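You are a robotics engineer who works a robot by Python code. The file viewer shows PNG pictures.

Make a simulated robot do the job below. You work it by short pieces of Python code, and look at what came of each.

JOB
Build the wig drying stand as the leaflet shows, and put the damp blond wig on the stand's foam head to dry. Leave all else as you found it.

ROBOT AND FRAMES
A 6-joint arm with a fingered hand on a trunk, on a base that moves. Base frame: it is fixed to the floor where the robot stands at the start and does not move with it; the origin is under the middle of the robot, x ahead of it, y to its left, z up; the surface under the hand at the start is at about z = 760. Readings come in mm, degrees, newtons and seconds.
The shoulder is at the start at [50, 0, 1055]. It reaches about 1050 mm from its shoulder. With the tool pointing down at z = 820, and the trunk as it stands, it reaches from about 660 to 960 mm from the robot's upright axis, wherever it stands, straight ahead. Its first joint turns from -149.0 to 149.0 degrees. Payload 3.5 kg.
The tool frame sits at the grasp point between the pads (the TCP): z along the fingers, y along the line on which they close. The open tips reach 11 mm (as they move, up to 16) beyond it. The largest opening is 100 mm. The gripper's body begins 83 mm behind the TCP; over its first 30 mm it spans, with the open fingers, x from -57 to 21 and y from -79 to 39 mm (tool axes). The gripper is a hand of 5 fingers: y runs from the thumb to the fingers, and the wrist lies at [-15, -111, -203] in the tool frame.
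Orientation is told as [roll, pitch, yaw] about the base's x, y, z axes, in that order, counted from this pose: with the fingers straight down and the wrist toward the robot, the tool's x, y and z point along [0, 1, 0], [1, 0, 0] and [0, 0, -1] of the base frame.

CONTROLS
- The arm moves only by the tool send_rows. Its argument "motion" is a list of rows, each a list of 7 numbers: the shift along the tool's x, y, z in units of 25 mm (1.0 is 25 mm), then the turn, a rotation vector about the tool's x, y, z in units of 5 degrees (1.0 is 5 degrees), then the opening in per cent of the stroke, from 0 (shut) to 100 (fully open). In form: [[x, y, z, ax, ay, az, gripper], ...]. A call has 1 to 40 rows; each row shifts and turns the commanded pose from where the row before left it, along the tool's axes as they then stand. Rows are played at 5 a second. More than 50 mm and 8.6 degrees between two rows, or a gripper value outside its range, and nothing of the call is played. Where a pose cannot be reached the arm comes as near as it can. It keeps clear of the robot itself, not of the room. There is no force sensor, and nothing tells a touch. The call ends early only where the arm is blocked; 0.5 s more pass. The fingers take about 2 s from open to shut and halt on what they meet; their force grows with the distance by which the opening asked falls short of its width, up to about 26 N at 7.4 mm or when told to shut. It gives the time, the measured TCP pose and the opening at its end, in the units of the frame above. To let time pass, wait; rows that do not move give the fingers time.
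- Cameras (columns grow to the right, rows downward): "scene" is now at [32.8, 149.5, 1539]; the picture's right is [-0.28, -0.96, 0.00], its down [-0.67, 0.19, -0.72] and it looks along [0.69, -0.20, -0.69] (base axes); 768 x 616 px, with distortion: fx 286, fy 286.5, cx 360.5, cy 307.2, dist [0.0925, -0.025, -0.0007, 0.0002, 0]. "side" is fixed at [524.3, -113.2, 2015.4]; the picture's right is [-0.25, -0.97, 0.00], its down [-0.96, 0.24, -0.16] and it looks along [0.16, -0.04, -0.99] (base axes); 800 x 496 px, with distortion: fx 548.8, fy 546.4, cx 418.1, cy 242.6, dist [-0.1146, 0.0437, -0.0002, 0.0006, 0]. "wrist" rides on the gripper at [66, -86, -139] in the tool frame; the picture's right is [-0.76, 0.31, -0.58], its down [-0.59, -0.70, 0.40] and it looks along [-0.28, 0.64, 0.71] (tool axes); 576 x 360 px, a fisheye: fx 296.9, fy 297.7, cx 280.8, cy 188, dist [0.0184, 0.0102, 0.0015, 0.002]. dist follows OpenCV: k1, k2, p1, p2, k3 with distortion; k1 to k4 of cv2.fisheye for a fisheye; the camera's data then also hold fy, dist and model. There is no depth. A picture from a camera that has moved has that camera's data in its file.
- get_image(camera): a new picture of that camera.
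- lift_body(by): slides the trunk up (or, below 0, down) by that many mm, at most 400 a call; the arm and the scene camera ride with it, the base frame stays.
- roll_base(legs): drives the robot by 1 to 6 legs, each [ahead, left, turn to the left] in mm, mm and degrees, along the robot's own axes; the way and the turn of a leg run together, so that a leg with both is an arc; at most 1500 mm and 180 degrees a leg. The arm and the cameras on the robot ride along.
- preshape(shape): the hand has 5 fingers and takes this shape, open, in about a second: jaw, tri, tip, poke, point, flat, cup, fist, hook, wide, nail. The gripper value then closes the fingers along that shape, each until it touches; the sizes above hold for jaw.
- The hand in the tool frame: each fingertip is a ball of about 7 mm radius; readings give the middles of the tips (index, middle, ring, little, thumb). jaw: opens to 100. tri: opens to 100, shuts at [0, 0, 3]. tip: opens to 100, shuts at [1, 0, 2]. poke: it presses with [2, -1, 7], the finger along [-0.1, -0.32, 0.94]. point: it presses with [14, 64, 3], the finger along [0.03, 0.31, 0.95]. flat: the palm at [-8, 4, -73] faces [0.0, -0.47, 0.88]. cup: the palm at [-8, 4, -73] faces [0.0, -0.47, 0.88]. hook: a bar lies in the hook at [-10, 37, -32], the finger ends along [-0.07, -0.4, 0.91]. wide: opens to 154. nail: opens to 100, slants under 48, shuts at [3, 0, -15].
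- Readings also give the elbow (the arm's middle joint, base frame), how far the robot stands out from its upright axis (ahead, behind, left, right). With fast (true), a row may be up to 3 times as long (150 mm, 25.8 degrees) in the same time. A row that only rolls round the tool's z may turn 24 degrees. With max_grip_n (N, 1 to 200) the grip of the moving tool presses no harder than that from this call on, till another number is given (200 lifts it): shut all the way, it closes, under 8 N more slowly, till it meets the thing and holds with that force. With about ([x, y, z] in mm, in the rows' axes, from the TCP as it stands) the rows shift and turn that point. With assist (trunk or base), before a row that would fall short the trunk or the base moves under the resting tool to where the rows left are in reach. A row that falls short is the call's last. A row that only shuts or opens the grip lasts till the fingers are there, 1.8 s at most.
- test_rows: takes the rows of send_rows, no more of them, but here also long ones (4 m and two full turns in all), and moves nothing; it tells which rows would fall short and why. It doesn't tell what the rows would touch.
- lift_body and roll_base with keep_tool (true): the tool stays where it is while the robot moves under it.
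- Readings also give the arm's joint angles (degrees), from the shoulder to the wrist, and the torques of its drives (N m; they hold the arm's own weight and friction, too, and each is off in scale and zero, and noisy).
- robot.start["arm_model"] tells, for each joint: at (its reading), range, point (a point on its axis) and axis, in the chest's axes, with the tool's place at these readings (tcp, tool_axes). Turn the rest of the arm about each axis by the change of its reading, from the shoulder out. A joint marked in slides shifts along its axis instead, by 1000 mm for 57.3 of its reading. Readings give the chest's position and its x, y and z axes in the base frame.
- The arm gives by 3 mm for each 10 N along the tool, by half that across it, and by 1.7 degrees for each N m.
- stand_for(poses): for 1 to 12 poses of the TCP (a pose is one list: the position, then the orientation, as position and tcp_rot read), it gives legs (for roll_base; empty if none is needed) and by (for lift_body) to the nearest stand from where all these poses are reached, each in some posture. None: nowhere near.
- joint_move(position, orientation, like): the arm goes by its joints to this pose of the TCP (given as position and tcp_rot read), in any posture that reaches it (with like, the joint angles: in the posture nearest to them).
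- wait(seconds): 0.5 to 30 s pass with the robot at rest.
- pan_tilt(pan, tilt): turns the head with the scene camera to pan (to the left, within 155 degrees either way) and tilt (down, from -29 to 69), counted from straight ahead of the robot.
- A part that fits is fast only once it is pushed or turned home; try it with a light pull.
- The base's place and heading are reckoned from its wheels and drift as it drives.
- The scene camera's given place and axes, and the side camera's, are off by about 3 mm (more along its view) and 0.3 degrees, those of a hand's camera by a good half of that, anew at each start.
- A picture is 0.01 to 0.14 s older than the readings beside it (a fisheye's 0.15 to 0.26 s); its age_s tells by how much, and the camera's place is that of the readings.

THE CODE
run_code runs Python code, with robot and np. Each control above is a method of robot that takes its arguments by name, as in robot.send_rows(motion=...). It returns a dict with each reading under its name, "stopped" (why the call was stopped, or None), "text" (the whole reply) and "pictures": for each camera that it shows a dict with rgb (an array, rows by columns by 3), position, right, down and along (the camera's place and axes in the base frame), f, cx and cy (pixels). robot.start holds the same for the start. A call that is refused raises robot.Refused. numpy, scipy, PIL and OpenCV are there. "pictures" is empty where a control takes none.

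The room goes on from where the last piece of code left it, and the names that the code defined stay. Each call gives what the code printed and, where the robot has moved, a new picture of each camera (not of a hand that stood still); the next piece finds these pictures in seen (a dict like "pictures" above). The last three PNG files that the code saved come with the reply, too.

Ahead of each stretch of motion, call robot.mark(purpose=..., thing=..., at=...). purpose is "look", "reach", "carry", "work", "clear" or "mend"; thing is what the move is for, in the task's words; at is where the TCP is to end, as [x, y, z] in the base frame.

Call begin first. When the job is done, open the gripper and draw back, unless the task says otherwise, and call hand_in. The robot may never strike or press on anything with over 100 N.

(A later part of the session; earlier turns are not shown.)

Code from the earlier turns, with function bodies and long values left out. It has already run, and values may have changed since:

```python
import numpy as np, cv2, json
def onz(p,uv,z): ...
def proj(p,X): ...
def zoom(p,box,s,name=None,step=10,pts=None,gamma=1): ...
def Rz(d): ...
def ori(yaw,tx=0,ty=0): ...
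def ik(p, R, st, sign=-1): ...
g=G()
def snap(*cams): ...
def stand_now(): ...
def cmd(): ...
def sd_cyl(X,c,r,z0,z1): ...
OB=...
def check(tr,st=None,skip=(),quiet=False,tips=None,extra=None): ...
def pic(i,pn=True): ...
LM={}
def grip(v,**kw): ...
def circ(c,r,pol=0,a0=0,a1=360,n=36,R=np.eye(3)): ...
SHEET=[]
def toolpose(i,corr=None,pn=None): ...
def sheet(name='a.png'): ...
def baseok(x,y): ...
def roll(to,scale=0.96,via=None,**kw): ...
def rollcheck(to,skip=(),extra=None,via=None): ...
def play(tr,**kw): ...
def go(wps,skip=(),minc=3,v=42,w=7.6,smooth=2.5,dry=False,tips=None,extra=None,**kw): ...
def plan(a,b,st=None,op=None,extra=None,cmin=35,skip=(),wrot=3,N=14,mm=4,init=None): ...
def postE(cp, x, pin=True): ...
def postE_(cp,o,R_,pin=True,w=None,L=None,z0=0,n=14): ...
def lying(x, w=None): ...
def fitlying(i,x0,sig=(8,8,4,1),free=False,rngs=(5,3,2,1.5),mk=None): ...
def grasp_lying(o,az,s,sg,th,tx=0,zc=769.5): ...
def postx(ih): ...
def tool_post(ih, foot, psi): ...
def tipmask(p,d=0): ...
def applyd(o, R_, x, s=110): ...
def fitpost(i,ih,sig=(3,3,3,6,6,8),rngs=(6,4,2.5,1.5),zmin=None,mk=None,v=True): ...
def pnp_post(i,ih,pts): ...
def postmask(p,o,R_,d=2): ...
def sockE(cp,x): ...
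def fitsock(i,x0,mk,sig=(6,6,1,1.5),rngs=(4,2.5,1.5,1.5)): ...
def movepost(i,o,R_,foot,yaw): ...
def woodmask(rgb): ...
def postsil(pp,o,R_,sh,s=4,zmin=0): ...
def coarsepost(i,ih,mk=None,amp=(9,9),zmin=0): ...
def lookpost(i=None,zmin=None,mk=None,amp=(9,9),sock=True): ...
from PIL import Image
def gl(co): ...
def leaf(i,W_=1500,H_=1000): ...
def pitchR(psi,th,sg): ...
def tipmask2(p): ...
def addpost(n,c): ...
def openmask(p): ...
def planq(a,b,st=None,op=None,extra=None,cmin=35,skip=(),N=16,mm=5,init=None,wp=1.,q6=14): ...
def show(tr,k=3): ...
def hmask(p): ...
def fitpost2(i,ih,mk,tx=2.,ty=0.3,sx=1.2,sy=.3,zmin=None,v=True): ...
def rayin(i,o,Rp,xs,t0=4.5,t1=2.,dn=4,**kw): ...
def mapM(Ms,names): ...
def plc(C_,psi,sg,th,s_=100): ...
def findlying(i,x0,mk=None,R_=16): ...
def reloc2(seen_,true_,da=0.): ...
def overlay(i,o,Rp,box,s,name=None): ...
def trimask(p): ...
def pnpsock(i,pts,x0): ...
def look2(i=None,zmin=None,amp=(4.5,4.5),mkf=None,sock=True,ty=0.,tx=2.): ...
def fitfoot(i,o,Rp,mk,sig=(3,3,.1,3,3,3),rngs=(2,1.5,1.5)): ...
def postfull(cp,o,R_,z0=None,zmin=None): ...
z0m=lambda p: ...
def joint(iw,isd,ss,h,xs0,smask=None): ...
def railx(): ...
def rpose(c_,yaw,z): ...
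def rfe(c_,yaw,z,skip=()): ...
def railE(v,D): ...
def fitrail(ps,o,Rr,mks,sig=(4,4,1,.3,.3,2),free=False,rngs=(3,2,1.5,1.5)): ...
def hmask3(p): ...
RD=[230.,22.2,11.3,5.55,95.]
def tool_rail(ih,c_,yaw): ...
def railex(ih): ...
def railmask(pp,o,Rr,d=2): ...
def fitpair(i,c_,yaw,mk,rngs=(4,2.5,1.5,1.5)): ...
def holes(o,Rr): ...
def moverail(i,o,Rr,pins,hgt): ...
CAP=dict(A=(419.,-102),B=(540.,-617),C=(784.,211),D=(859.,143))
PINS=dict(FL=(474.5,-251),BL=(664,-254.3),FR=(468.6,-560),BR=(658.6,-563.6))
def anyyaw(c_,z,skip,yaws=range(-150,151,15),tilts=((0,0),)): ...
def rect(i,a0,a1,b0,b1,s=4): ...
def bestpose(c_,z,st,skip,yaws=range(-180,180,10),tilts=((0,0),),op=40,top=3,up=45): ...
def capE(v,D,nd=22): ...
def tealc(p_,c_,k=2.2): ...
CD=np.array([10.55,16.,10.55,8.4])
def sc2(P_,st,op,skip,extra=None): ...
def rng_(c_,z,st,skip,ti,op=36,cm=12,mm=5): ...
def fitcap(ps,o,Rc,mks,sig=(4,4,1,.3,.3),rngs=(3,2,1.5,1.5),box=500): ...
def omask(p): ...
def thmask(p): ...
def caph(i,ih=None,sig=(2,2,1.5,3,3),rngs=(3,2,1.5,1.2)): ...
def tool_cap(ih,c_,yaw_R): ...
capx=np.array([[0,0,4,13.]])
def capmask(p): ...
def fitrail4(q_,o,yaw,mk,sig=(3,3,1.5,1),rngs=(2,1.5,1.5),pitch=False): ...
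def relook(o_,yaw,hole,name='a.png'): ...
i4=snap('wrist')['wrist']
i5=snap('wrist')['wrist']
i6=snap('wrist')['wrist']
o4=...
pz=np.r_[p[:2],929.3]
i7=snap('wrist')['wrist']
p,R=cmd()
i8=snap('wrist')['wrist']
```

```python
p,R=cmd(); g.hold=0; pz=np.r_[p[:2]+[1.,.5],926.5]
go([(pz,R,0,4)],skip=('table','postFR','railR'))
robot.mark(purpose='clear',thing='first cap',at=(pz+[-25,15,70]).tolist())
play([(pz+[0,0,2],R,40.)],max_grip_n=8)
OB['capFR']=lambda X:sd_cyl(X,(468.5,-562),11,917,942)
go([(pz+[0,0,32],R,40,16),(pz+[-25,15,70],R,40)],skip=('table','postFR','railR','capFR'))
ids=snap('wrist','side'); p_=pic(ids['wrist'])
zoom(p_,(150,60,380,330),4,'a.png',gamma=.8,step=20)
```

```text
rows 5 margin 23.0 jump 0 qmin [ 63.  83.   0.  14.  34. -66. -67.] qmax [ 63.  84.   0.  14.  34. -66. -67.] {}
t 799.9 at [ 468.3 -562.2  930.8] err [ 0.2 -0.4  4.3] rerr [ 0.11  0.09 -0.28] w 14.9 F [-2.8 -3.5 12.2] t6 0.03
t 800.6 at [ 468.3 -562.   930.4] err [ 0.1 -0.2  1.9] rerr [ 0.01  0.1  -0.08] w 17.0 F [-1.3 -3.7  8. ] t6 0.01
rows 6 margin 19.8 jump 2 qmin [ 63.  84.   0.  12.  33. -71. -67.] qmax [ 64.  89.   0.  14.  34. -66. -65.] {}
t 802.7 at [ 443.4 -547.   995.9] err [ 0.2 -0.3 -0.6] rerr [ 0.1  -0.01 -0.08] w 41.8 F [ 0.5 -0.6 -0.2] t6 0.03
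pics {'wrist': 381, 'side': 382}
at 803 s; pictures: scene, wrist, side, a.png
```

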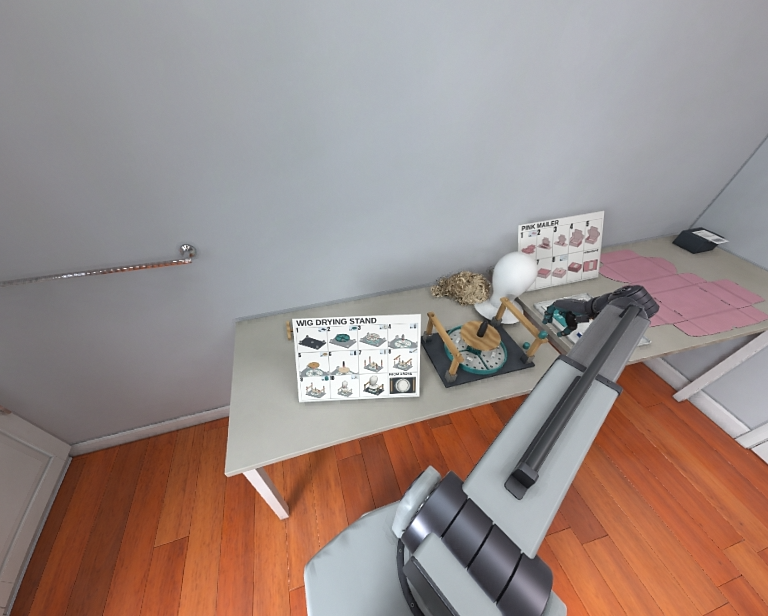

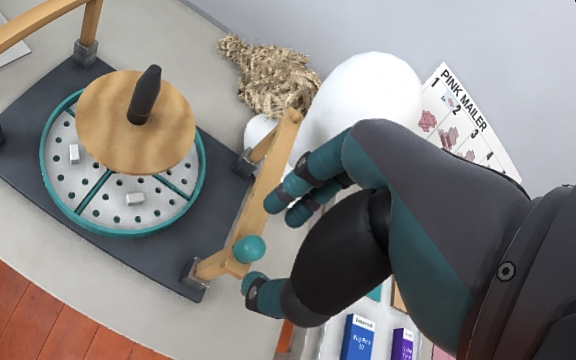

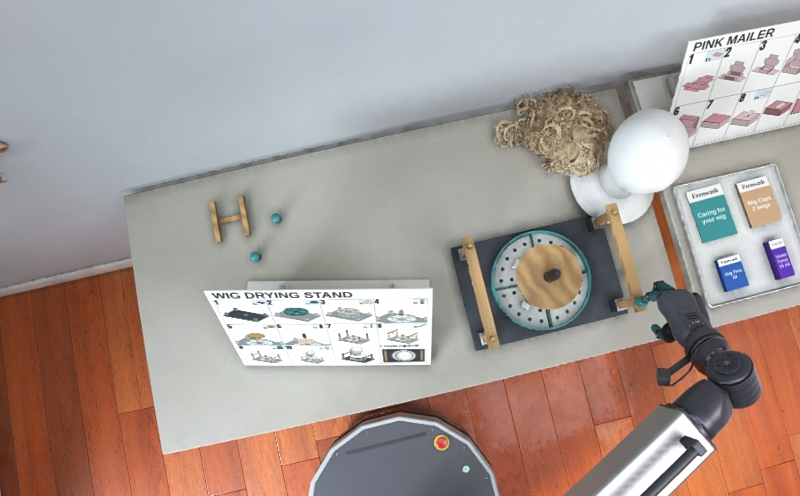

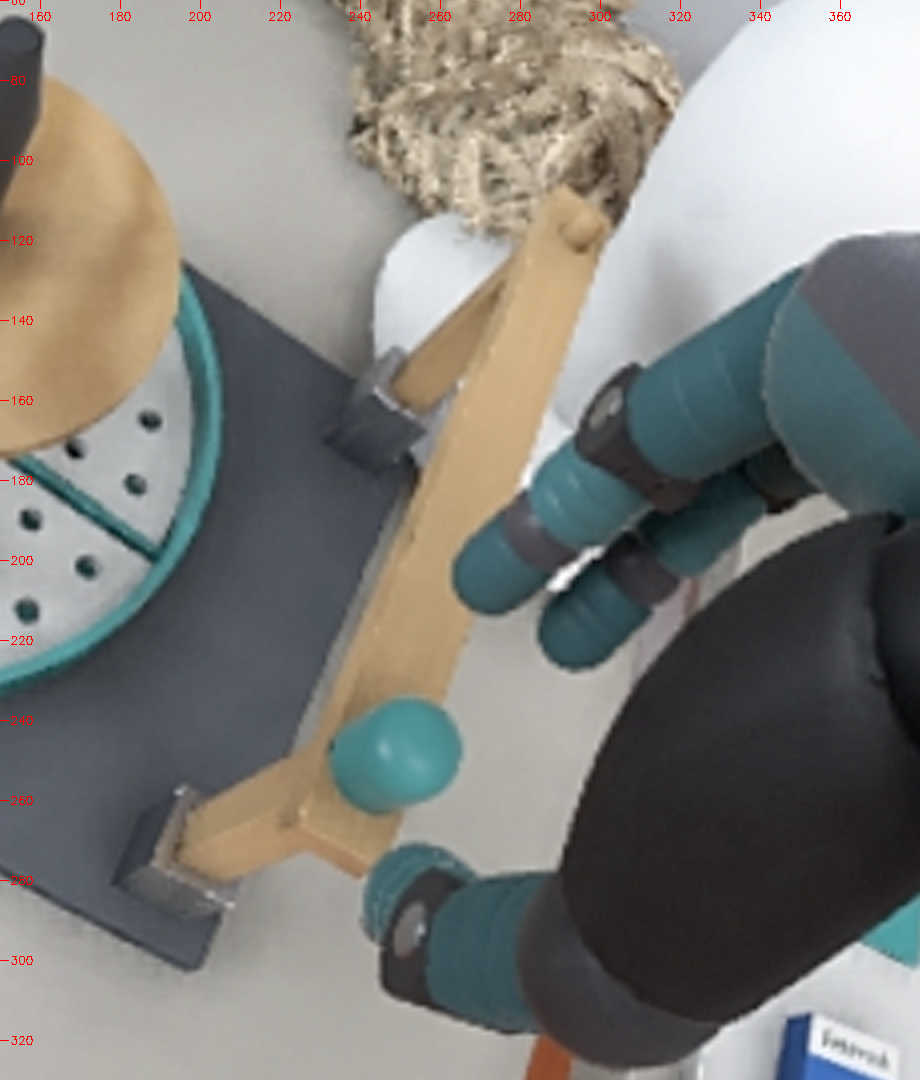

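```python
def capgap(i,o0,yaw,hole,mk=None,name='a.png'):
    q_=pic(i); mk=omask(q_) if mk is None else mk; SHEET.clear(); m2=mk.copy(); h=o0+Rz(yaw)@[hole*95,0,0]; u=proj(q_,h+[0,0,10]); cv2.circle(m2,(int(u[0]),int(u[1])),int(q_['f']*16/np.linalg.norm(h-q_['position'])),1,-1)
    o2,R2=fitrail4(q_,o0,yaw,m2,rngs=(4,2.5,1.5,1.5)); h=o2+R2@[hole*95,0,0]
    oc,Rc=fitcap([q_],h,np.eye(3),[mk],sig=(.8,.8,5,.5,.5),rngs=(3,2,1.5,1.2),box=800); print('cap-hole',(oc-h).round(2)); sheet(name); return o2,R2
o5,R5=capgap(ids['wrist'],np.array([563.,-564,916]),-1.2,-1)
for X,Y in ((60,400),(60,425),(60,450),(40,425),(75,400)):
    s_=[X,Y,-.4,1213]; print((X,Y),round(baseok(X,Y)),'D',[(a_[1],a_[3],float(a_[4]),a_[5],a_[6]) for a_ in bestpose(CAP['D'],774.7,s_,('table','capD'),yaws=range(-140,-90,5),tilts=[(0,15),(0,20),(0,25),(0,30)],top=6)])
```

```text
rail [ 561.09 -563.09  915.46] yaw -1.21 [] n 139 rms 0.35 [0.22 0.13 0.31 0.06]
cap [ 465.72 -560.96  917.3 ] lean [-0.2 -0.6] n 54 rms 0.30 [0.36 0.32 0.77 0.71 0.51]
cap-hole [-0.4   0.13  1.84]
(60, 400) 30 D [(-125, 25, 9.4, 'leaflet', 23), (-120, 30, 16.6, 'capC', 21), (-120, 25, 13.3, 'leaflet', 20), (-115, 30, 20.5, 'leaflet', 19), (-125, 30, 12.6, 'capC', 19), (-125, 20, 5.8, 'leaflet', 19)]
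(60, 425) 26 D [(-120, 25, 12.0, 'leaflet', 26), (-125, 25, 8.1, 'capC', 26), (-115, 30, 19.1, 'leaflet', 24), (-120, 20, 8.1, 'leaflet', 22), (-115, 25, 15.7, 'leaflet', 22), (-120, 30, 15.4, 'capC', 21)]
(60, 450) 24 D [(-120, 25, 10.4, 'rest', 27), (-115, 25, 14.0, 'rest', 27), (-115, 30, 17.6, 'capC', 25), (-115, 20, 10.0, 'leaflet', 24), (-110, 30, 21.0, 'leaflet', 23), (-120, 30, 13.8, 'capC', 21)]
(40, 425) 46 D [(-115, 30, 13.0, 'leaflet', 23), (-120, 30, 9.2, 'capC', 21), (-115, 25, 9.5, 'leaflet', 21), (-120, 25, 5.8, 'leaflet', 25), (-110, 30, 16.6, 'leaflet', 17), (-115, 20, 5.5, 'leaflet', 18)]
(75, 400) 15 D [(-125, 25, 14.1, 'leaflet', 24), (-130, 25, 10.1, 'capC', 24), (-120, 30, 21.2, 'capC', 21), (-120, 25, 17.9, 'leaflet', 21), (-130, 20, 6.7, 'leaflet', 21), (-115, 30, 25.1, 'leaflet', 20)]
at 803 s; pictures: a.png
```

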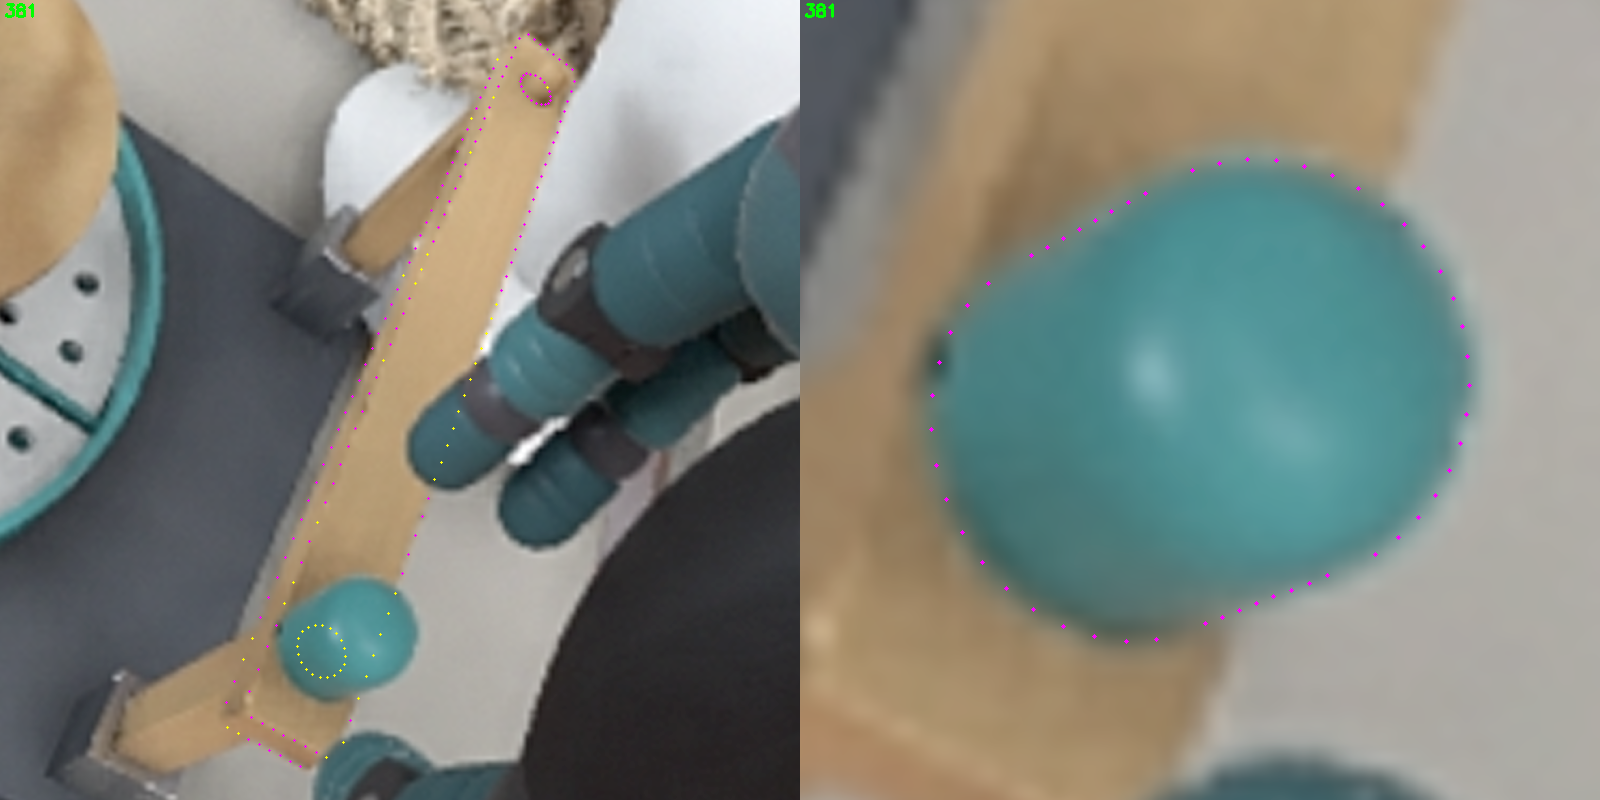

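```python
S2=(58,432)
print(rollcheck(S2))
hvC=(np.r_[CAP['C'],774.7+38],ori(-95))
st2=[*S2,-.4,1213]; p,R=cmd(); st=stand_now(); p2=p+[S2[0]-st[0],S2[1]-st[1],0]; print(p2)
wp=plan((p2,R),hvC,st=st2,op=42,cmin=40,skip=('table','capC'),N=18)
print([np.round(a_).tolist() for a_,b_ in wp]); print([np.round(ik(a_,b_,st2)[0][4:]).tolist() for a_,b_ in wp[::2]])
check([(a_,b_,42) for a_,b_ in wp],st2,skip=('table','capC'))
```

```text
roll clear {'leaflet': 15, 'struts': 82, 'spk2': 70, 'postFL': 57, 'postFR': 56, 'railR': 68, 'railL': 68, 'capFR': 43}
15.122171856031766
[ 521.09 -186.38  996.5 ]
plan cost 3.2 viol 0.1 [ 58.  -0. 125. -56. -21.  59. -35.  13.  13.  -6.   4. -11.  -2.  -3.  -3.]
[[510.0, -166.0, 1032.0], [504.0, -147.0, 1064.0], [508.0, -128.0, 1089.0], [525.0, -111.0, 1103.0], [555.0, -95.0, 1106.0], [595.0, -78.0, 1099.0], [640.0, -60.0, 1082.0], [686.0, -39.0, 1059.0], [727.0, -15.0, 1031.0], [759.0, 13.0, 1002.0], [781.0, 43.0, 974.0], [792.0, 75.0, 947.0], [795.0, 106.0, 924.0], [791.0, 135.0, 902.0], [786.0, 159.0, 883.0], [782.0, 178.0, 865.0], [780.0, 193.0, 847.0], [781.0, 203.0, 830.0], [783.0, 210.0, 813.0]]
[[30.0, -68.0, -57.0], [20.0, -63.0, -38.0], [5.0, -58.0, -15.0], [-13.0, -57.0, 11.0], [-26.0, -60.0, 32.0], [-34.0, -64.0, 49.0], [-37.0, -68.0, 62.0], [-39.0, -72.0, 74.0], [-39.0, -74.0, 86.0], [-39.0, -75.0, 97.0]]
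rows 19 margin 29.8 jump 13 qmin [  9.  74.   0.   6. -39. -75. -57.] qmax [ 63.  99.   0.  13.  30. -57.  97.] {'leaflet': 40, 'struts': 68, 'rest': 55, 'capD': 64}
at 803 s; pictures: none, as the robot has not moved
```

```python
robot.mark(purpose='reach',thing='second cap',at=hvC[0].tolist())
g.hold=0; go([(np.array([610.,-400,1095]),ori(-62),42)],minc=25)
assert rollcheck(S2)>35
roll(S2,scale=0.99)
ids=snap('wrist','side'); i=ids['wrist']; p_=pic(i)
pts=np.vstack([proj(p_,circ((566.7,-408.6,865.5),70,n=60)[:,:3]),proj(p_,[[566.7,-408.6,940]]+[[*PINS[n],929] for n in PINS])])
zoom(p_,(0,0,576,360),2.5,'a.png',step=20,pts=pts)
```

```text
rows 10 margin 22.4 jump 14 qmin [ 36.  89.   0.   9. -17. -70. -63.] qmax [ 63.  98.   0.  12.  32. -58.  28.] {'postFR': 59, 'capFR': 46}
t 805.8 at [ 611.9 -400.6 1092.1] err [ 1.9 -0.6 -2.9] rerr [-0.04 -0.14  0.02] w 42.0 F [-0.5  0.7  1.2] t6 -0.03
roll clear {'leaflet': 71}
stand 16 [  57.8  430.6    0.  1213.1] None
t 808.2 at [ 693.   -39.5 1092.3] err [0. 0. 0.] rerr [0. 0. 0.] w 42.2 F [ 0.2 -0.9 -0.4] t6 0.01
pics {'wrist': 383, 'side': 384}
at 808 s; pictures: scene, wrist, side, a.png
```

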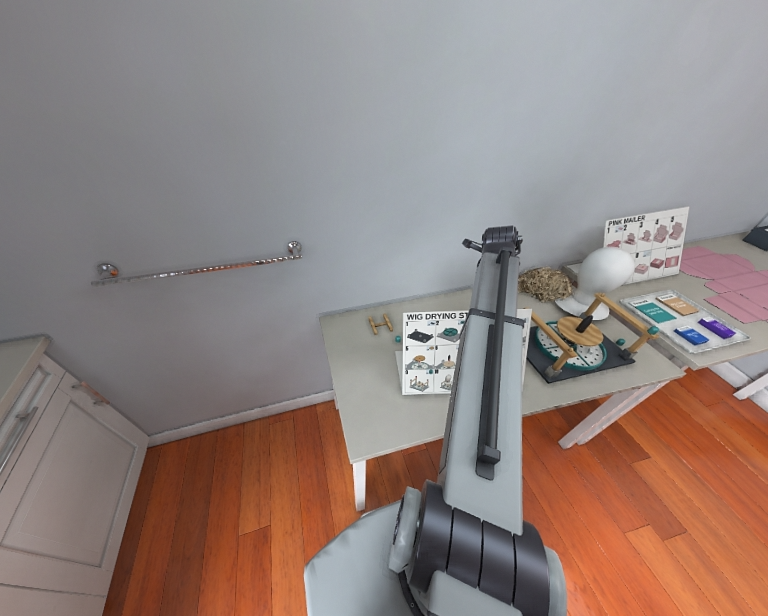

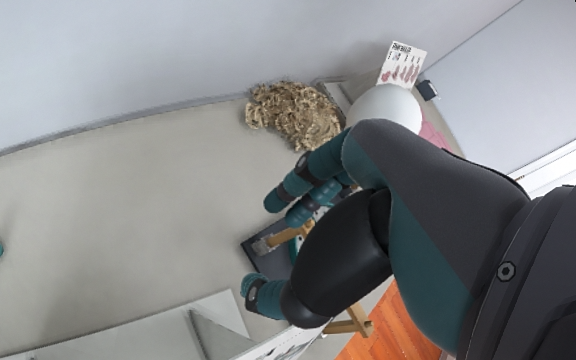

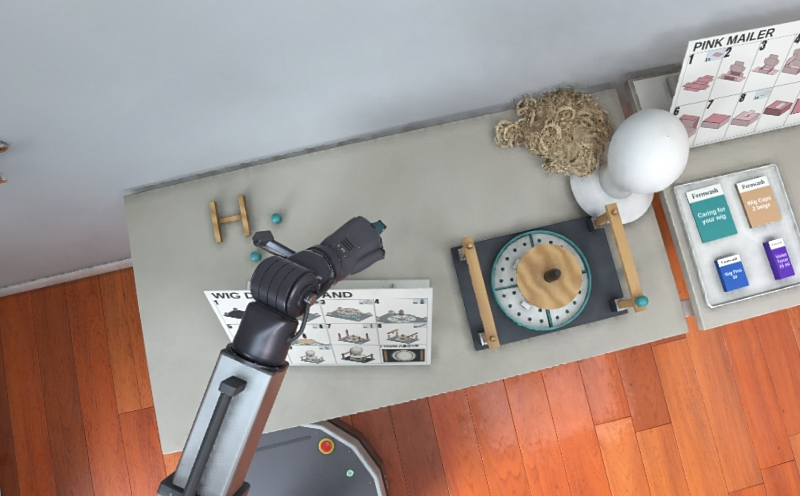

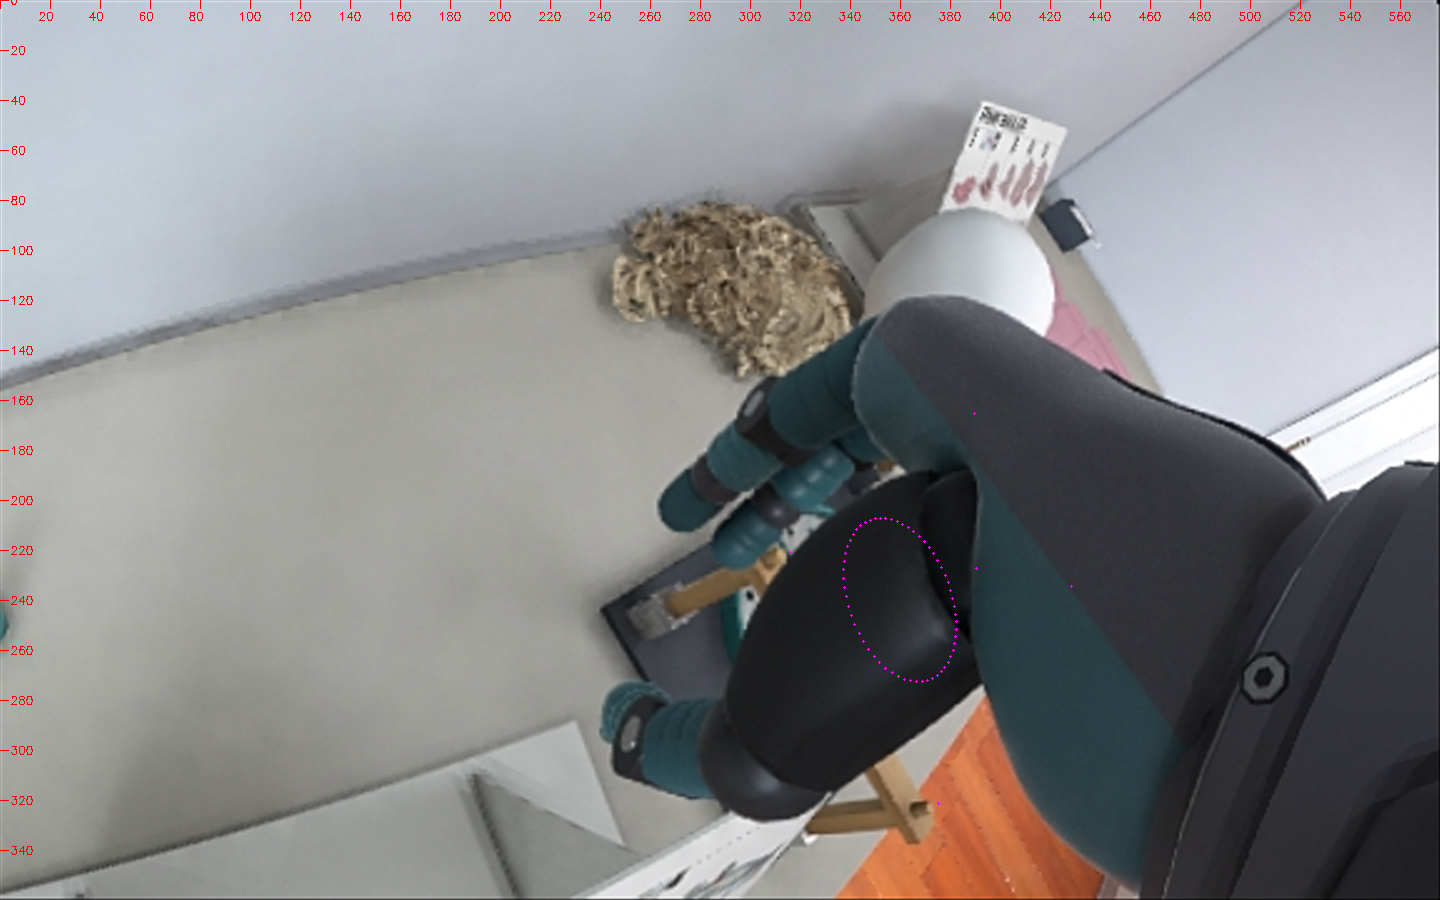

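```python
Image.fromarray(np.hstack([zoom(p_,(290,200,335,245),14,step=5,gamma=.8),zoom(p_,(345,300,390,345),14,step=5,gamma=.8)])).save('a.png')
print(onz(p_,[371.5,322.5],929),onz(p_,[312,221.5],929), proj(p_,np.r_[CAP['D'],775]))
print(onz(p_,[240.3,243.5],760.5+6), LM)
```

```text
[ 479.33 -241.85  929.  ] [ 666.6  -245.95  929.  ] [ -2.76 247.85]
[ 691.26 -222.83  766.5 ] {'q1_0': array([848.8 , -95.97, 765.99]), 'q1_1': array([ 841.63, -121.27,  765.99]), 'q1_2': array([ 827.22, -143.56,  765.96]), 'q1_3': array([ 806.94, -160.59,  765.96]), 'q1_4': array([ 782.51, -171.11,  765.91]), 'q1_5': array([ 778.62, -147.38,  765.95]), 'q1_6': array([ 779.92, -120.96,  765.96]), 'q1_7': array([798.82, -99.53, 765.97]), 'q1_8': array([824.86, -95.08, 765.97]), 'q2_0': array([889.07,  32.87, 766.02]), 'q2_1': array([862.35,  30.68, 766.02]), 'q2_2': array([836.53,  36.24, 766.02]), 'q2_3': array([813.33,  48.86, 766.02]), 'q2_4': array([795.01,  68.07, 766.01]), 'q2_5': array([815.84,  80.  , 766.01]), 'q2_6': array([840.89,  88.25, 766.01]), 'q2_7': array([867.57,  78.39, 766.02]), 'q2_8': array([881.19,  55.67, 766.02]), 'q3_0': array([857.36, 394.22, 765.87]), 'q3_1': array([867.12, 418.69, 765.84]), 'q3_2': array([883.67, 439.49, 765.85]), 'q3_3': array([905.46, 454.63, 765.85]), 'q3_4': array([931.1 , 462.58, 765.88]), 'q3_5': array([932.29, 438.35, 765.86]), 'q3_6': array([928.58, 412.29, 765.86]), 'q3_7': array([907.48, 392.88, 765.84]), 'q3_8': array([881.23, 390.87, 765.84]), 'q4_0': array([541.19, 436.3 , 765.95]), 'q4_1': array([560.23, 417.71, 765.94]), 'q4_2': array([572.9 , 394.41, 765.93]), 'q4_3': array([577.98, 368.18, 765.92]), 'q4_4': array([575.5 , 341.91, 765.94]), 'q4_5': array([553.05, 349.9 , 765.94]), 'q4_6': array([530.24, 363.74, 765.94]), 'q4_7':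 array([520.36, 390.59, 765.95]), 'q4_8': array([528.93, 415.45, 765.95]), 'r2_0': array([770.07, 454.91, 771.85]), 'r2_1': array([763.97, 265.23, 771.73]), 'r1_0': array([ 410.24, -232.48,  771.67]), 'r1_1': array([ 405.9 , -422.17,  771.76]), 'dh_0': array([886.16, 251.48, 779.88]), 'BL.a': array([ 680.83, -245.88,  811.67]), 'BL.b': array([ 680.4 , -271.98,  811.66]), 'BL.c': array([ 653.83, -271.35,  811.49]), 'BL.d': array([ 653.65, -245.02,  813.13]), 'FL.a': array([ 489.6 , -242.47,  799.68]), 'FL.b': array([ 489.76, -268.51,  812.06]), 'FL.c': array([ 463.05, -268.36,  808.06]), 'FL.d': array([ 463.51, -241.11,  810.7 ]), 'PG.a': array([ 581.24, -400.53,  793.93]), 'PG.b': array([ 579.63, -424.5 ,  799.81]), 'PG.c': array([ 557.48, -423.77,  796.65]), 'PG.d': array([ 557.4 , -399.79,  794.61]), 'FR.a': array([ 484.91, -551.65,  815.83]), 'FR.b': array([ 484.63, -577.76,  815.89]), 'FR.c': array([ 457.57, -576.85,  815.9 ]), 'FR.d': array([ 457.94, -551.53,  815.85]), 'HB.a': array([ 867.25, -313.8 ,  774.95]), 'HB.b': array([ 864.53, -345.69,  778.59]), 'HB.c': array([ 831.74, -345.61,  777.64]), 'HB.d': array([ 833.53, -313.39,  775.51]), 'BL': array([ 664.13, -254.54,  815.95]), 'FL': array([ 474.29, -251.34,  815.96]), 'FR': array([ 468.47, -561.  ,  816.08]), 'PG': array([ 564.94, -407.95,  799.92]), 'HB': array([ 843.77, -324.8 ,  781.93]), 'BR': array([ 658.7 , -564.25,  816.02]), 'LTR': array([ 593.41, -156.39, 1023.07]), 'LTL': array([ 685.76,  247.12, 1030.66])}
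at 808 s; pictures: a.png
```

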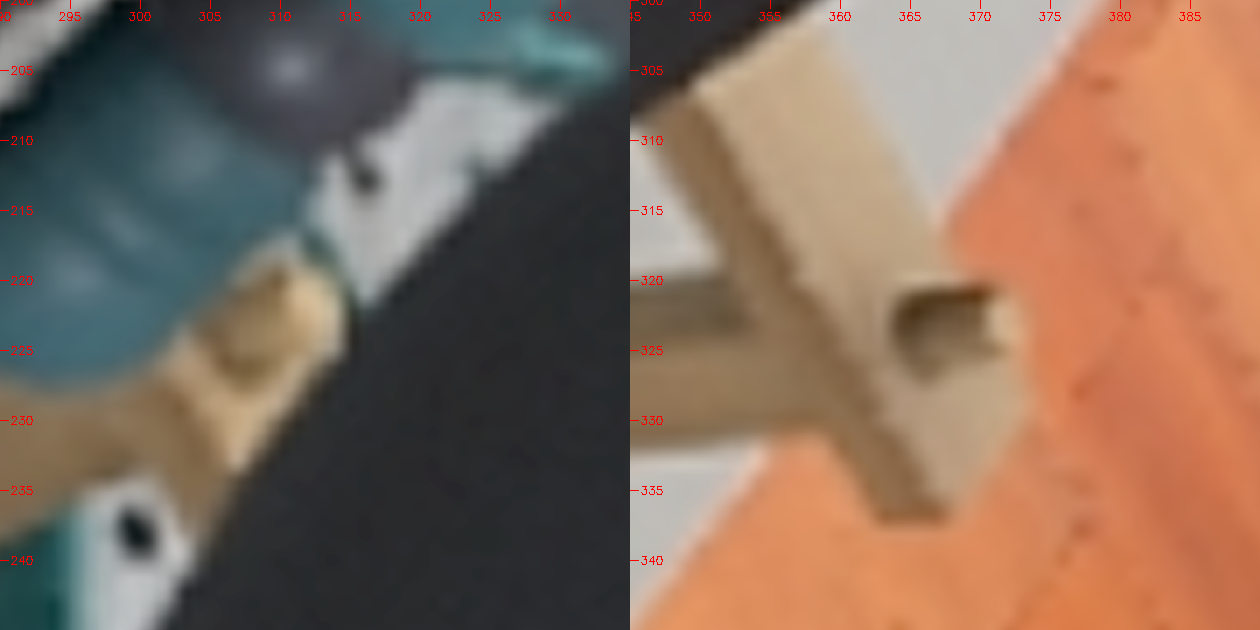

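```python
reloc2((572,-245.3),(569,-252.4),0)
wp=plan(cmd(),hvC,op=42,cmin=42,skip=('table','capC'),N=16)
g.hold=2; W_=[(a_,b_,42) for a_,b_ in wp]; tr=go(W_,skip=('table','capC'),dry=True); show(tr,2)
go(W_,skip=('table','capC'),minc=30)
ids=snap('wrist'); i=ids['wrist']; p_=pic(i)
SHEET.clear(); c_=tealc(p_,np.r_[CAP['C'],774],1.6); print(c_)
zoom(p_,(130,120,360,330),5,'a.png',pts=proj(p_,np.r_[CAP['C'],760.5]+capE(np.array(p_['position'])-np.r_[CAP['C'],760.5],CD)[:,:3]),gamma=.8)
```

```text
corr [ 4.86 -2.04 -2.08] stand [  54.8  423.5    0.  1213.1]
plan cost 0.1 viol 0.0 [16.  9. 12. -6. -4. -6.  1.  2.  3. -1.  4. -1.  0. -2.  0.]
rows 14 margin 34.3 jump 8 qmin [  9.  74.   0.   9. -39. -77.  30.] qmax [ 36.  97.   0.  13. -17. -64.  97.] {'leaflet': 39, 'struts': 68, 'rest': 55, 'capD': 64}
[[693, -41, 1087], [712, 4, 1044], [738, 60, 988], [764, 119, 935], [780, 174, 876], [783, 207, 820], [783, 210, 813]]
[[-17, -64, 30], [-24, -65, 42], [-32, -69, 58], [-37, -74, 72], [-39, -77, 86], [-39, -75, 96], [-38, -75, 97]]
rows 14 margin 34.3 jump 8 qmin [  9.  74.   0.   9. -39. -77.  30.] qmax [ 36.  97.   0.  13. -17. -64.  97.] {'leaflet': 39, 'struts': 68, 'rest': 55, 'capD': 64}
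t 811.6 at [783.1 210.4 814.9] err [ 0.1 -0.1  2.2] rerr [0.02 0.2  0.12] w 42.2 F [-0.3  0.2  0.6] t6 -0.03
pics {'wrist': 385}
[781.97 213.17 774.  ]
at 812 s; pictures: scene, wrist, side, a.png
```

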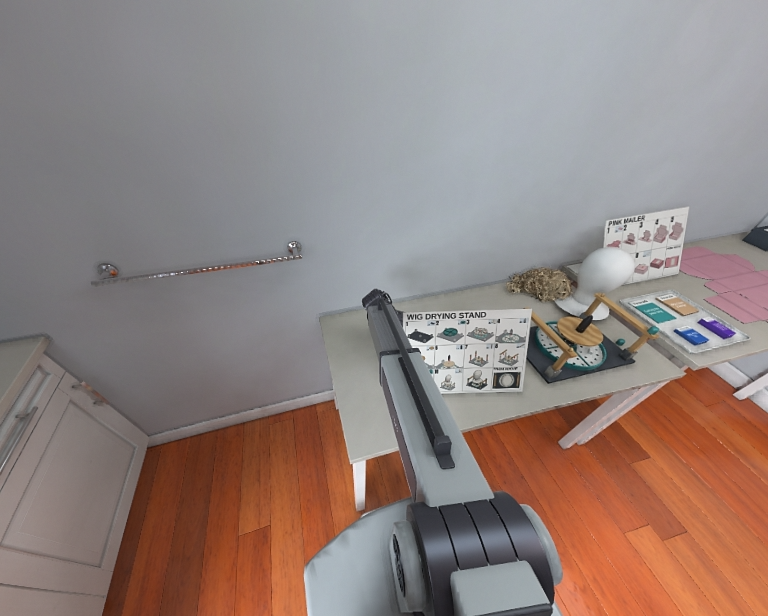

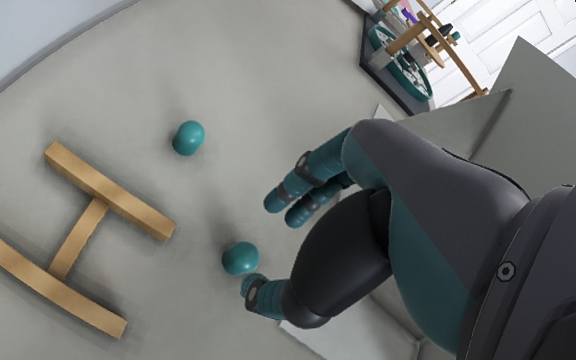

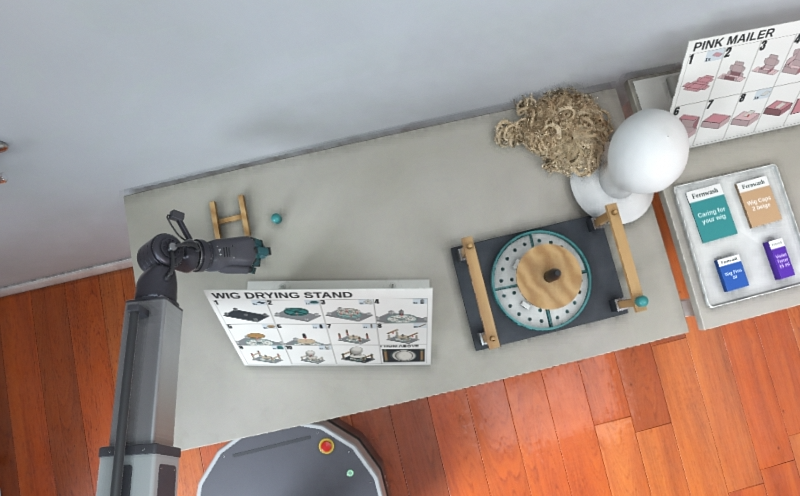

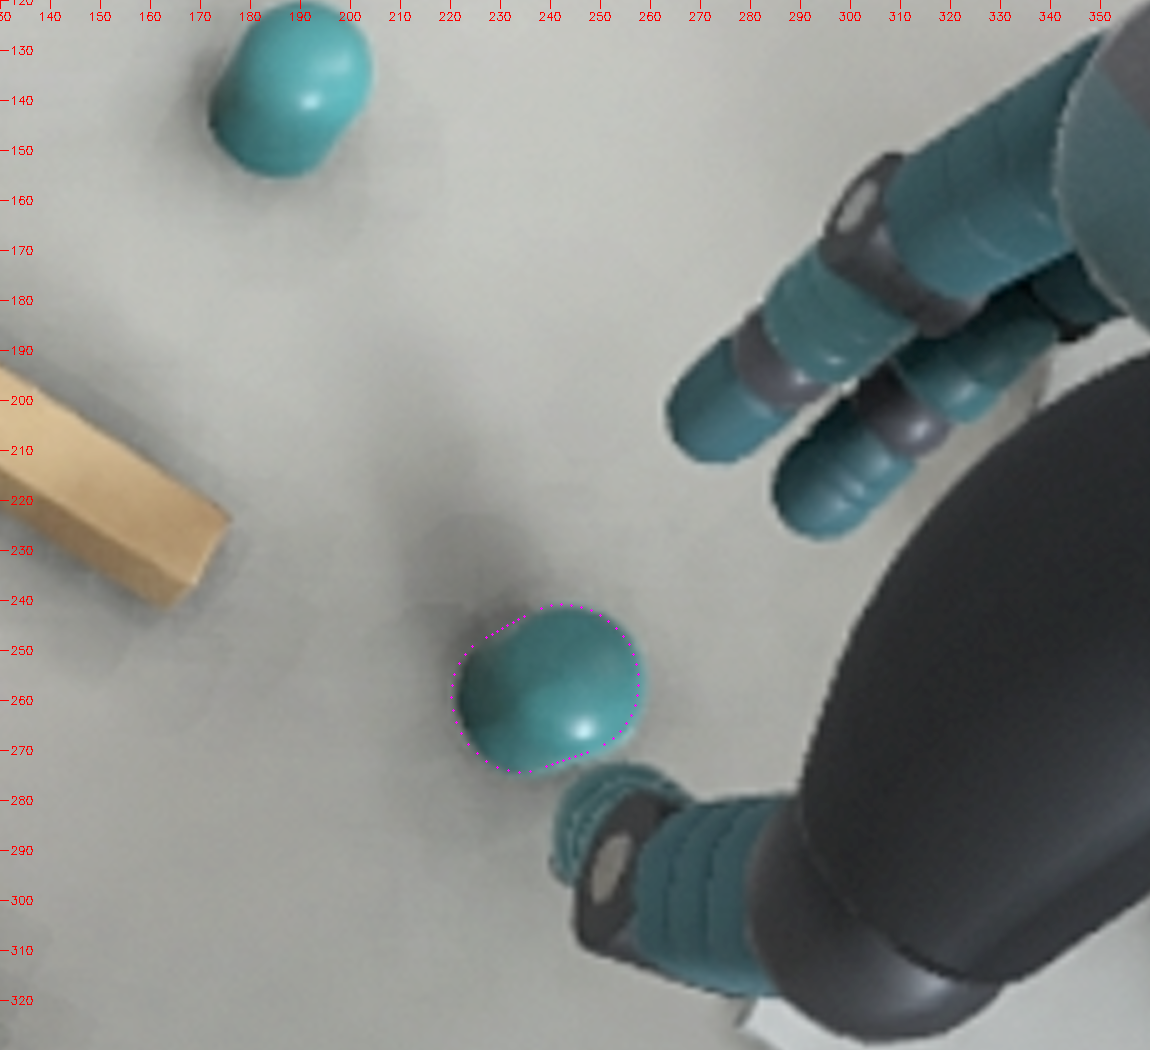

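```python
SHEET.clear(); o,Rc=fitcap([p_],np.r_[CAP['C'],760.5]+[-.7,0,0],np.eye(3),[omask(p_)],sig=(4,4,.7,.3,.3))
cD=tealc(p_,onz(p_,[188,138],774),1.6); oD,_=fitcap([p_],np.r_[cD[:2],760.5],np.eye(3),[omask(p_)],sig=(4,4,.7,.3,.3),rngs=(5,3,2,1.5)); CAP['D']=tuple(oD[:2])
p,R=cmd(); RC=ori(-95); tg=np.r_[o[:2],774.0]-RC@[-.4,-.3,0]; print(tg)
robot.mark(purpose='reach',thing='second cap',at=tg.tolist())
g.hold=1; go([(tg+[0,0,20],RC,42),(tg,RC,42,10)],skip=('table','capC'))
grip(0,max_grip_n=8)
ids=snap('wrist'); i=ids['wrist']; p_=pic(i)
SHEET.clear(); T,Rm=toolpose(i); o,Rc,g.ihc=caph(i,(np.array([-.5,0,14.]),Rm.T),sig=(3,3,1,.5,.5)); sheet()
```

```text
cap [781.98 210.45 760.35] lean [ 0.2 -0.1] n 53 rms 0.43 [0.22 0.25 0.53 0.32 0.36]
cap [857.65 144.88 761.24] lean [-0.1 -0.1] n 54 rms 0.16 [0.07 0.45 0.56 0.32 0.3 ]
[782.36 210.12 774.  ]
rows 6 margin 31.1 jump 1 qmin [  9.  71.   0.  13. -39. -75.  97.] qmax [  9.  73.   0.  14. -39. -73.  99.] {'leaflet': 44, 'struts': 58, 'rest': 43, 'capD': 57}
t 812.9 at [782.7 209.6 775.2] err [ 0.3 -0.5  1.2] rerr [0.02 0.2  0.12] w 42.2 F [-0.2 -0.2 -0.4] t6 0.01
t 814.6 at [782.7 209.6 775.6] err [ 0.3 -0.5  1.6] rerr [0.02 0.2  0.12] w 15.9 F [-0.1 -0.3 -0.1] t6 -0.01
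  tips [[8.8, 13.4, 4.2], [-7.5, 11.4, 6.0], [-23.0, -16.5, -40.5], [-32.6, -16.3, -48.8], [0.1, -21.0, 3.0]]
pics {'wrist': 386}
cap [781.36 211.26 760.97] lean [-0.1 -0. ] n 27 rms 0.48 [0.56 0.75 1.09 0.48 0.47]
  in hand [-1.39 -1.53 14.63] axis [-0.3  0. ]
at 815 s; pictures: scene, wrist, side, a.png
```

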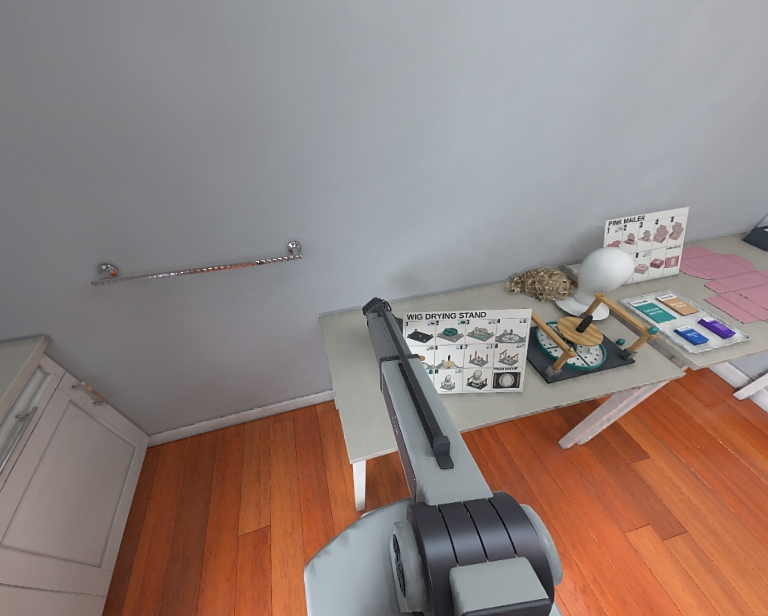

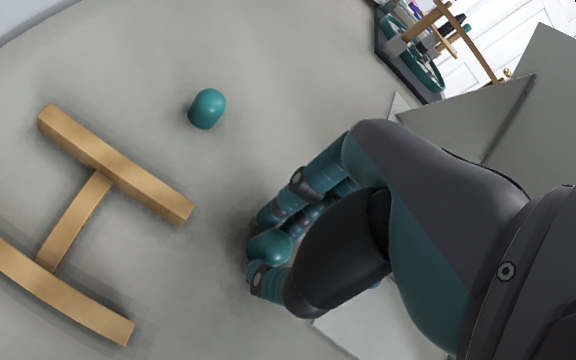

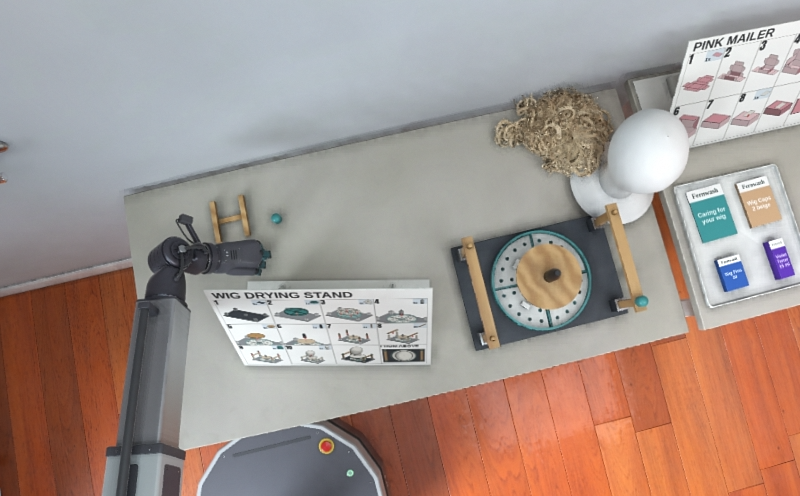

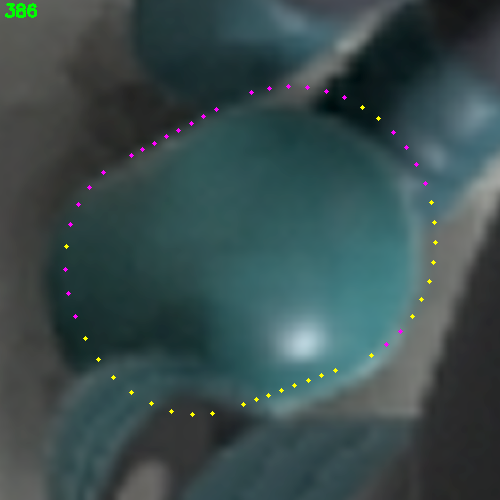

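```python
p,R=cmd(); OB.pop('capC',None)
for yw in (-80,-70,-60,-50,-40):
    pl=tool_cap((np.array([0,-1,14.]),None),np.r_[PINS['BL'],929+26],ori(yw)); print(yw,[sc2([(pl[0]+[0,0,z],pl[1])],stand_now(),30,('postBL','railL')) for z in (0,-42)],ik(pl[0],pl[1],stand_now())[0].round(0))
robot.mark(purpose='carry',thing='second cap',at=[*PINS['BL'],931])
play([(p,R,0.)]*2+[(p+[0,0,4],R,0.),(p+[0,0,12],R,0.),(p+[0,0,24],R,0.)]); print(g.last['fingertips'])
i=snap('wrist')['wrist']; SHEET.clear(); o,Rc,g.ihc=caph(i,(np.array([0,-2.5,14.6]),g.ihc[1]),sig=(3,3,1,2,2),rngs=(4,2.5,1.5,1.2)); sheet()
```

```text
-80 [' 11.5 leaflet  53', ' 10.4 leaflet  26'] [ 48.  87.   0.  17. -23. -57.  40.]
-70 [' 13.6 leaflet  52', ' 12.5 leaflet  24'] [ 49.  87.   0.  17. -16. -53.  27.]
-60 [' 14.5 leaflet  53', ' 13.4 leaflet  26'] [ 50.  87.   0.  17.  -8. -51.  13.]
-50 [' 14.1 leaflet  56', ' 12.9 leaflet  30'] [ 52.  87.   0.  17.   1. -50.  -2.]
-40 [' 12.4 leaflet  60', ' 11.2 leaflet  33'] [ 53.  87.   0.  17.  10. -51. -17.]
t 816.1 at [782.5 209.8 797.9] err [ 0.1 -0.3 -0.1] rerr [0.02 0.2  0.12] w 17.3 F [-0.  -0.7 -1.4] t6 0.05
[[9.9, 10.9, 3.7], [-8.8, 12.0, 4.0], [-22.9, -20.1, -52.3], [-31.8, -17.3, -62.3], [0.2, -18.1, 1.4]]
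pics {'wrist': 387}
cap [782.24 212.25 784.66] lean [ 0.6 -3.9] n 31 rms 0.55 [0.39 0.57 1.05 1.97 1.42]
  in hand [-0.4  -2.4  13.25] axis [0.7 3.8]
at 816 s; pictures: scene, wrist, side, a.png
```

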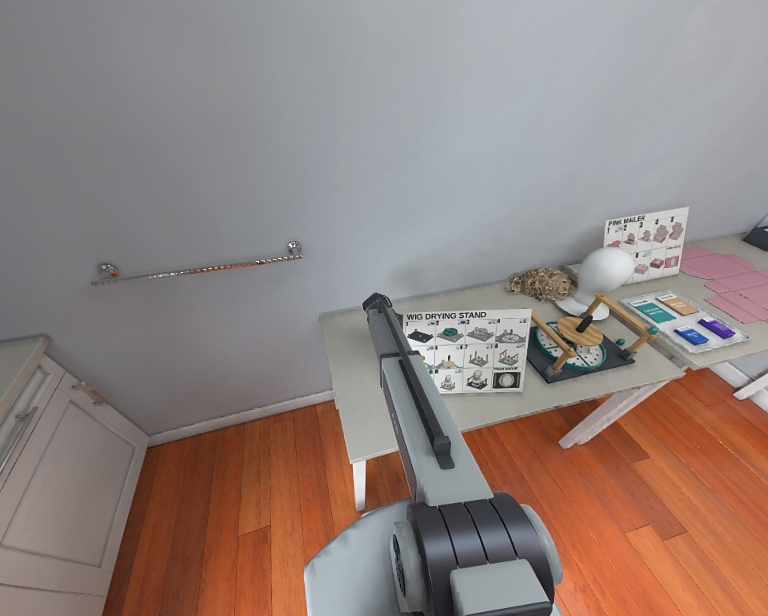

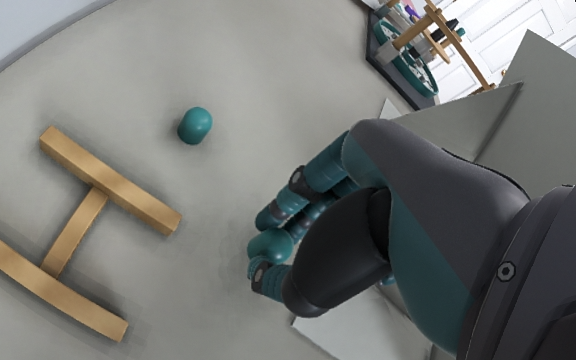

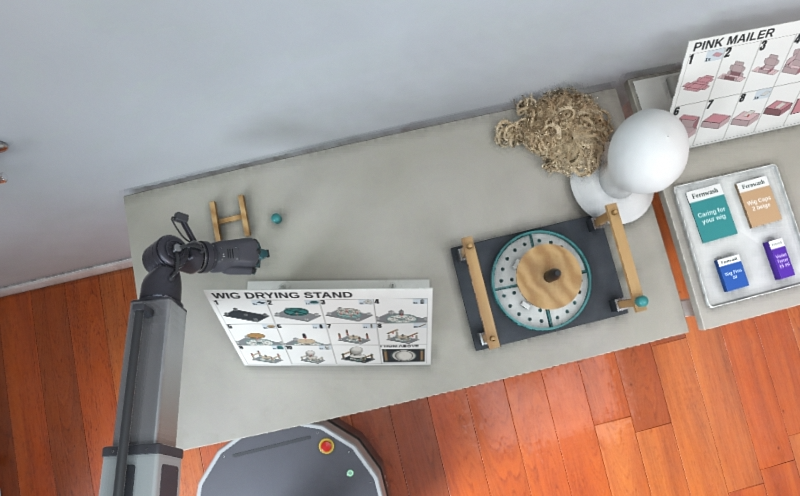

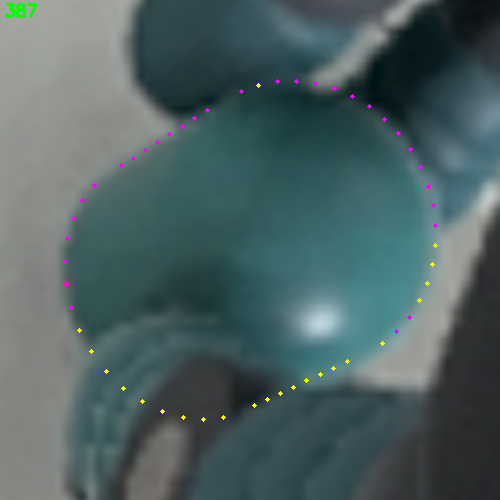

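```python
RB=ori(-76); pl=tool_cap((np.array([0,-2,14.]),None),np.r_[PINS['BL'],929+26],RB)
wp=plan(cmd(),pl,op=20,extra=capx,cmin=42,N=18,skip=('table',))
g.hold=2; W_=[(a_,b_,0) for a_,b_ in wp]
tr=go(W_,skip=('table',),extra=capx,dry=True); show(tr,2)
go(W_,skip=('table',),extra=capx,minc=15); print(g.last['fingertips'])
ids=snap('wrist'); i=ids['wrist']; p_=pic(i)
SHEET.clear(); o,Rc,ih2=caph(i)
RLc=np.array([568.6,-252.2,916.5]); E=railE(np.array(p_['position'])-RLc,RD); X_=RLc+E[:,:3]@Rz(-1.2).T
zoom(p_,(170,170,400,360),5.5,'a.png',pts=np.vstack([proj(p_,X_),proj(p_,circ((*PINS['BL'],928),3.3,n=12)[:,:3])]),gamma=.8)
```

```text
plan cost 0.6 viol 0.0 [18. 28. 43. -0. 20. 10.  2. 11. 21. -1.  5. -3. -3.  2. -1.]
rows 18 margin 12.2 jump 6 qmin [  9.  73.   0.  13. -41. -80.  35.] qmax [ 48.  87.   0.  17. -20. -55.  97.] {'leaflet': 36, 'struts': 66, 'rest': 49, 'postBL': 23, 'capD': 69, 'railL': 35}
[[782, 208, 806], [776, 181, 862], [763, 115, 897], [747, 35, 902], [731, -44, 918], [713, -116, 952], [689, -189, 974], [667, -248, 970], [664, -256, 969]]
[[-39, -75, 97], [-40, -79, 92], [-41, -79, 83], [-39, -73, 75], [-34, -67, 65], [-28, -64, 53], [-23, -60, 43], [-20, -56, 36], [-20, -55, 35]]
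rows 18 margin 12.2 jump 6 qmin [  9.  73.   0.  13. -41. -80.  35.] qmax [ 48.  87.   0.  17. -20. -55.  97.] {'leaflet': 36, 'struts': 66, 'rest': 49, 'postBL': 23, 'capD': 69, 'railL': 35}
t 820.9 at [ 663.2 -255.3  971.7] err [-1.3  0.9  2.7] rerr [-0.15  0.17 -0.18] w 16.5 F [0.1 0.1 0.4] t6 -0.01
[[9.9, 10.9, 3.7], [-8.3, 12.8, 3.3], [-22.9, -18.8, -55.1], [-31.0, -16.0, -62.2], [-0.8, -17.7, 2.2]]
pics {'wrist': 388}
cap [ 661.83 -251.61  959.56] lean [-0.3 -3. ] n 28 rms 0.46 [0.42 0.65 1.17 2.05 1.62]
  in hand [-0.39 -3.97 12.14] axis [-1.2  3. ]
at 821 s; pictures: scene, wrist, side, a.png
```

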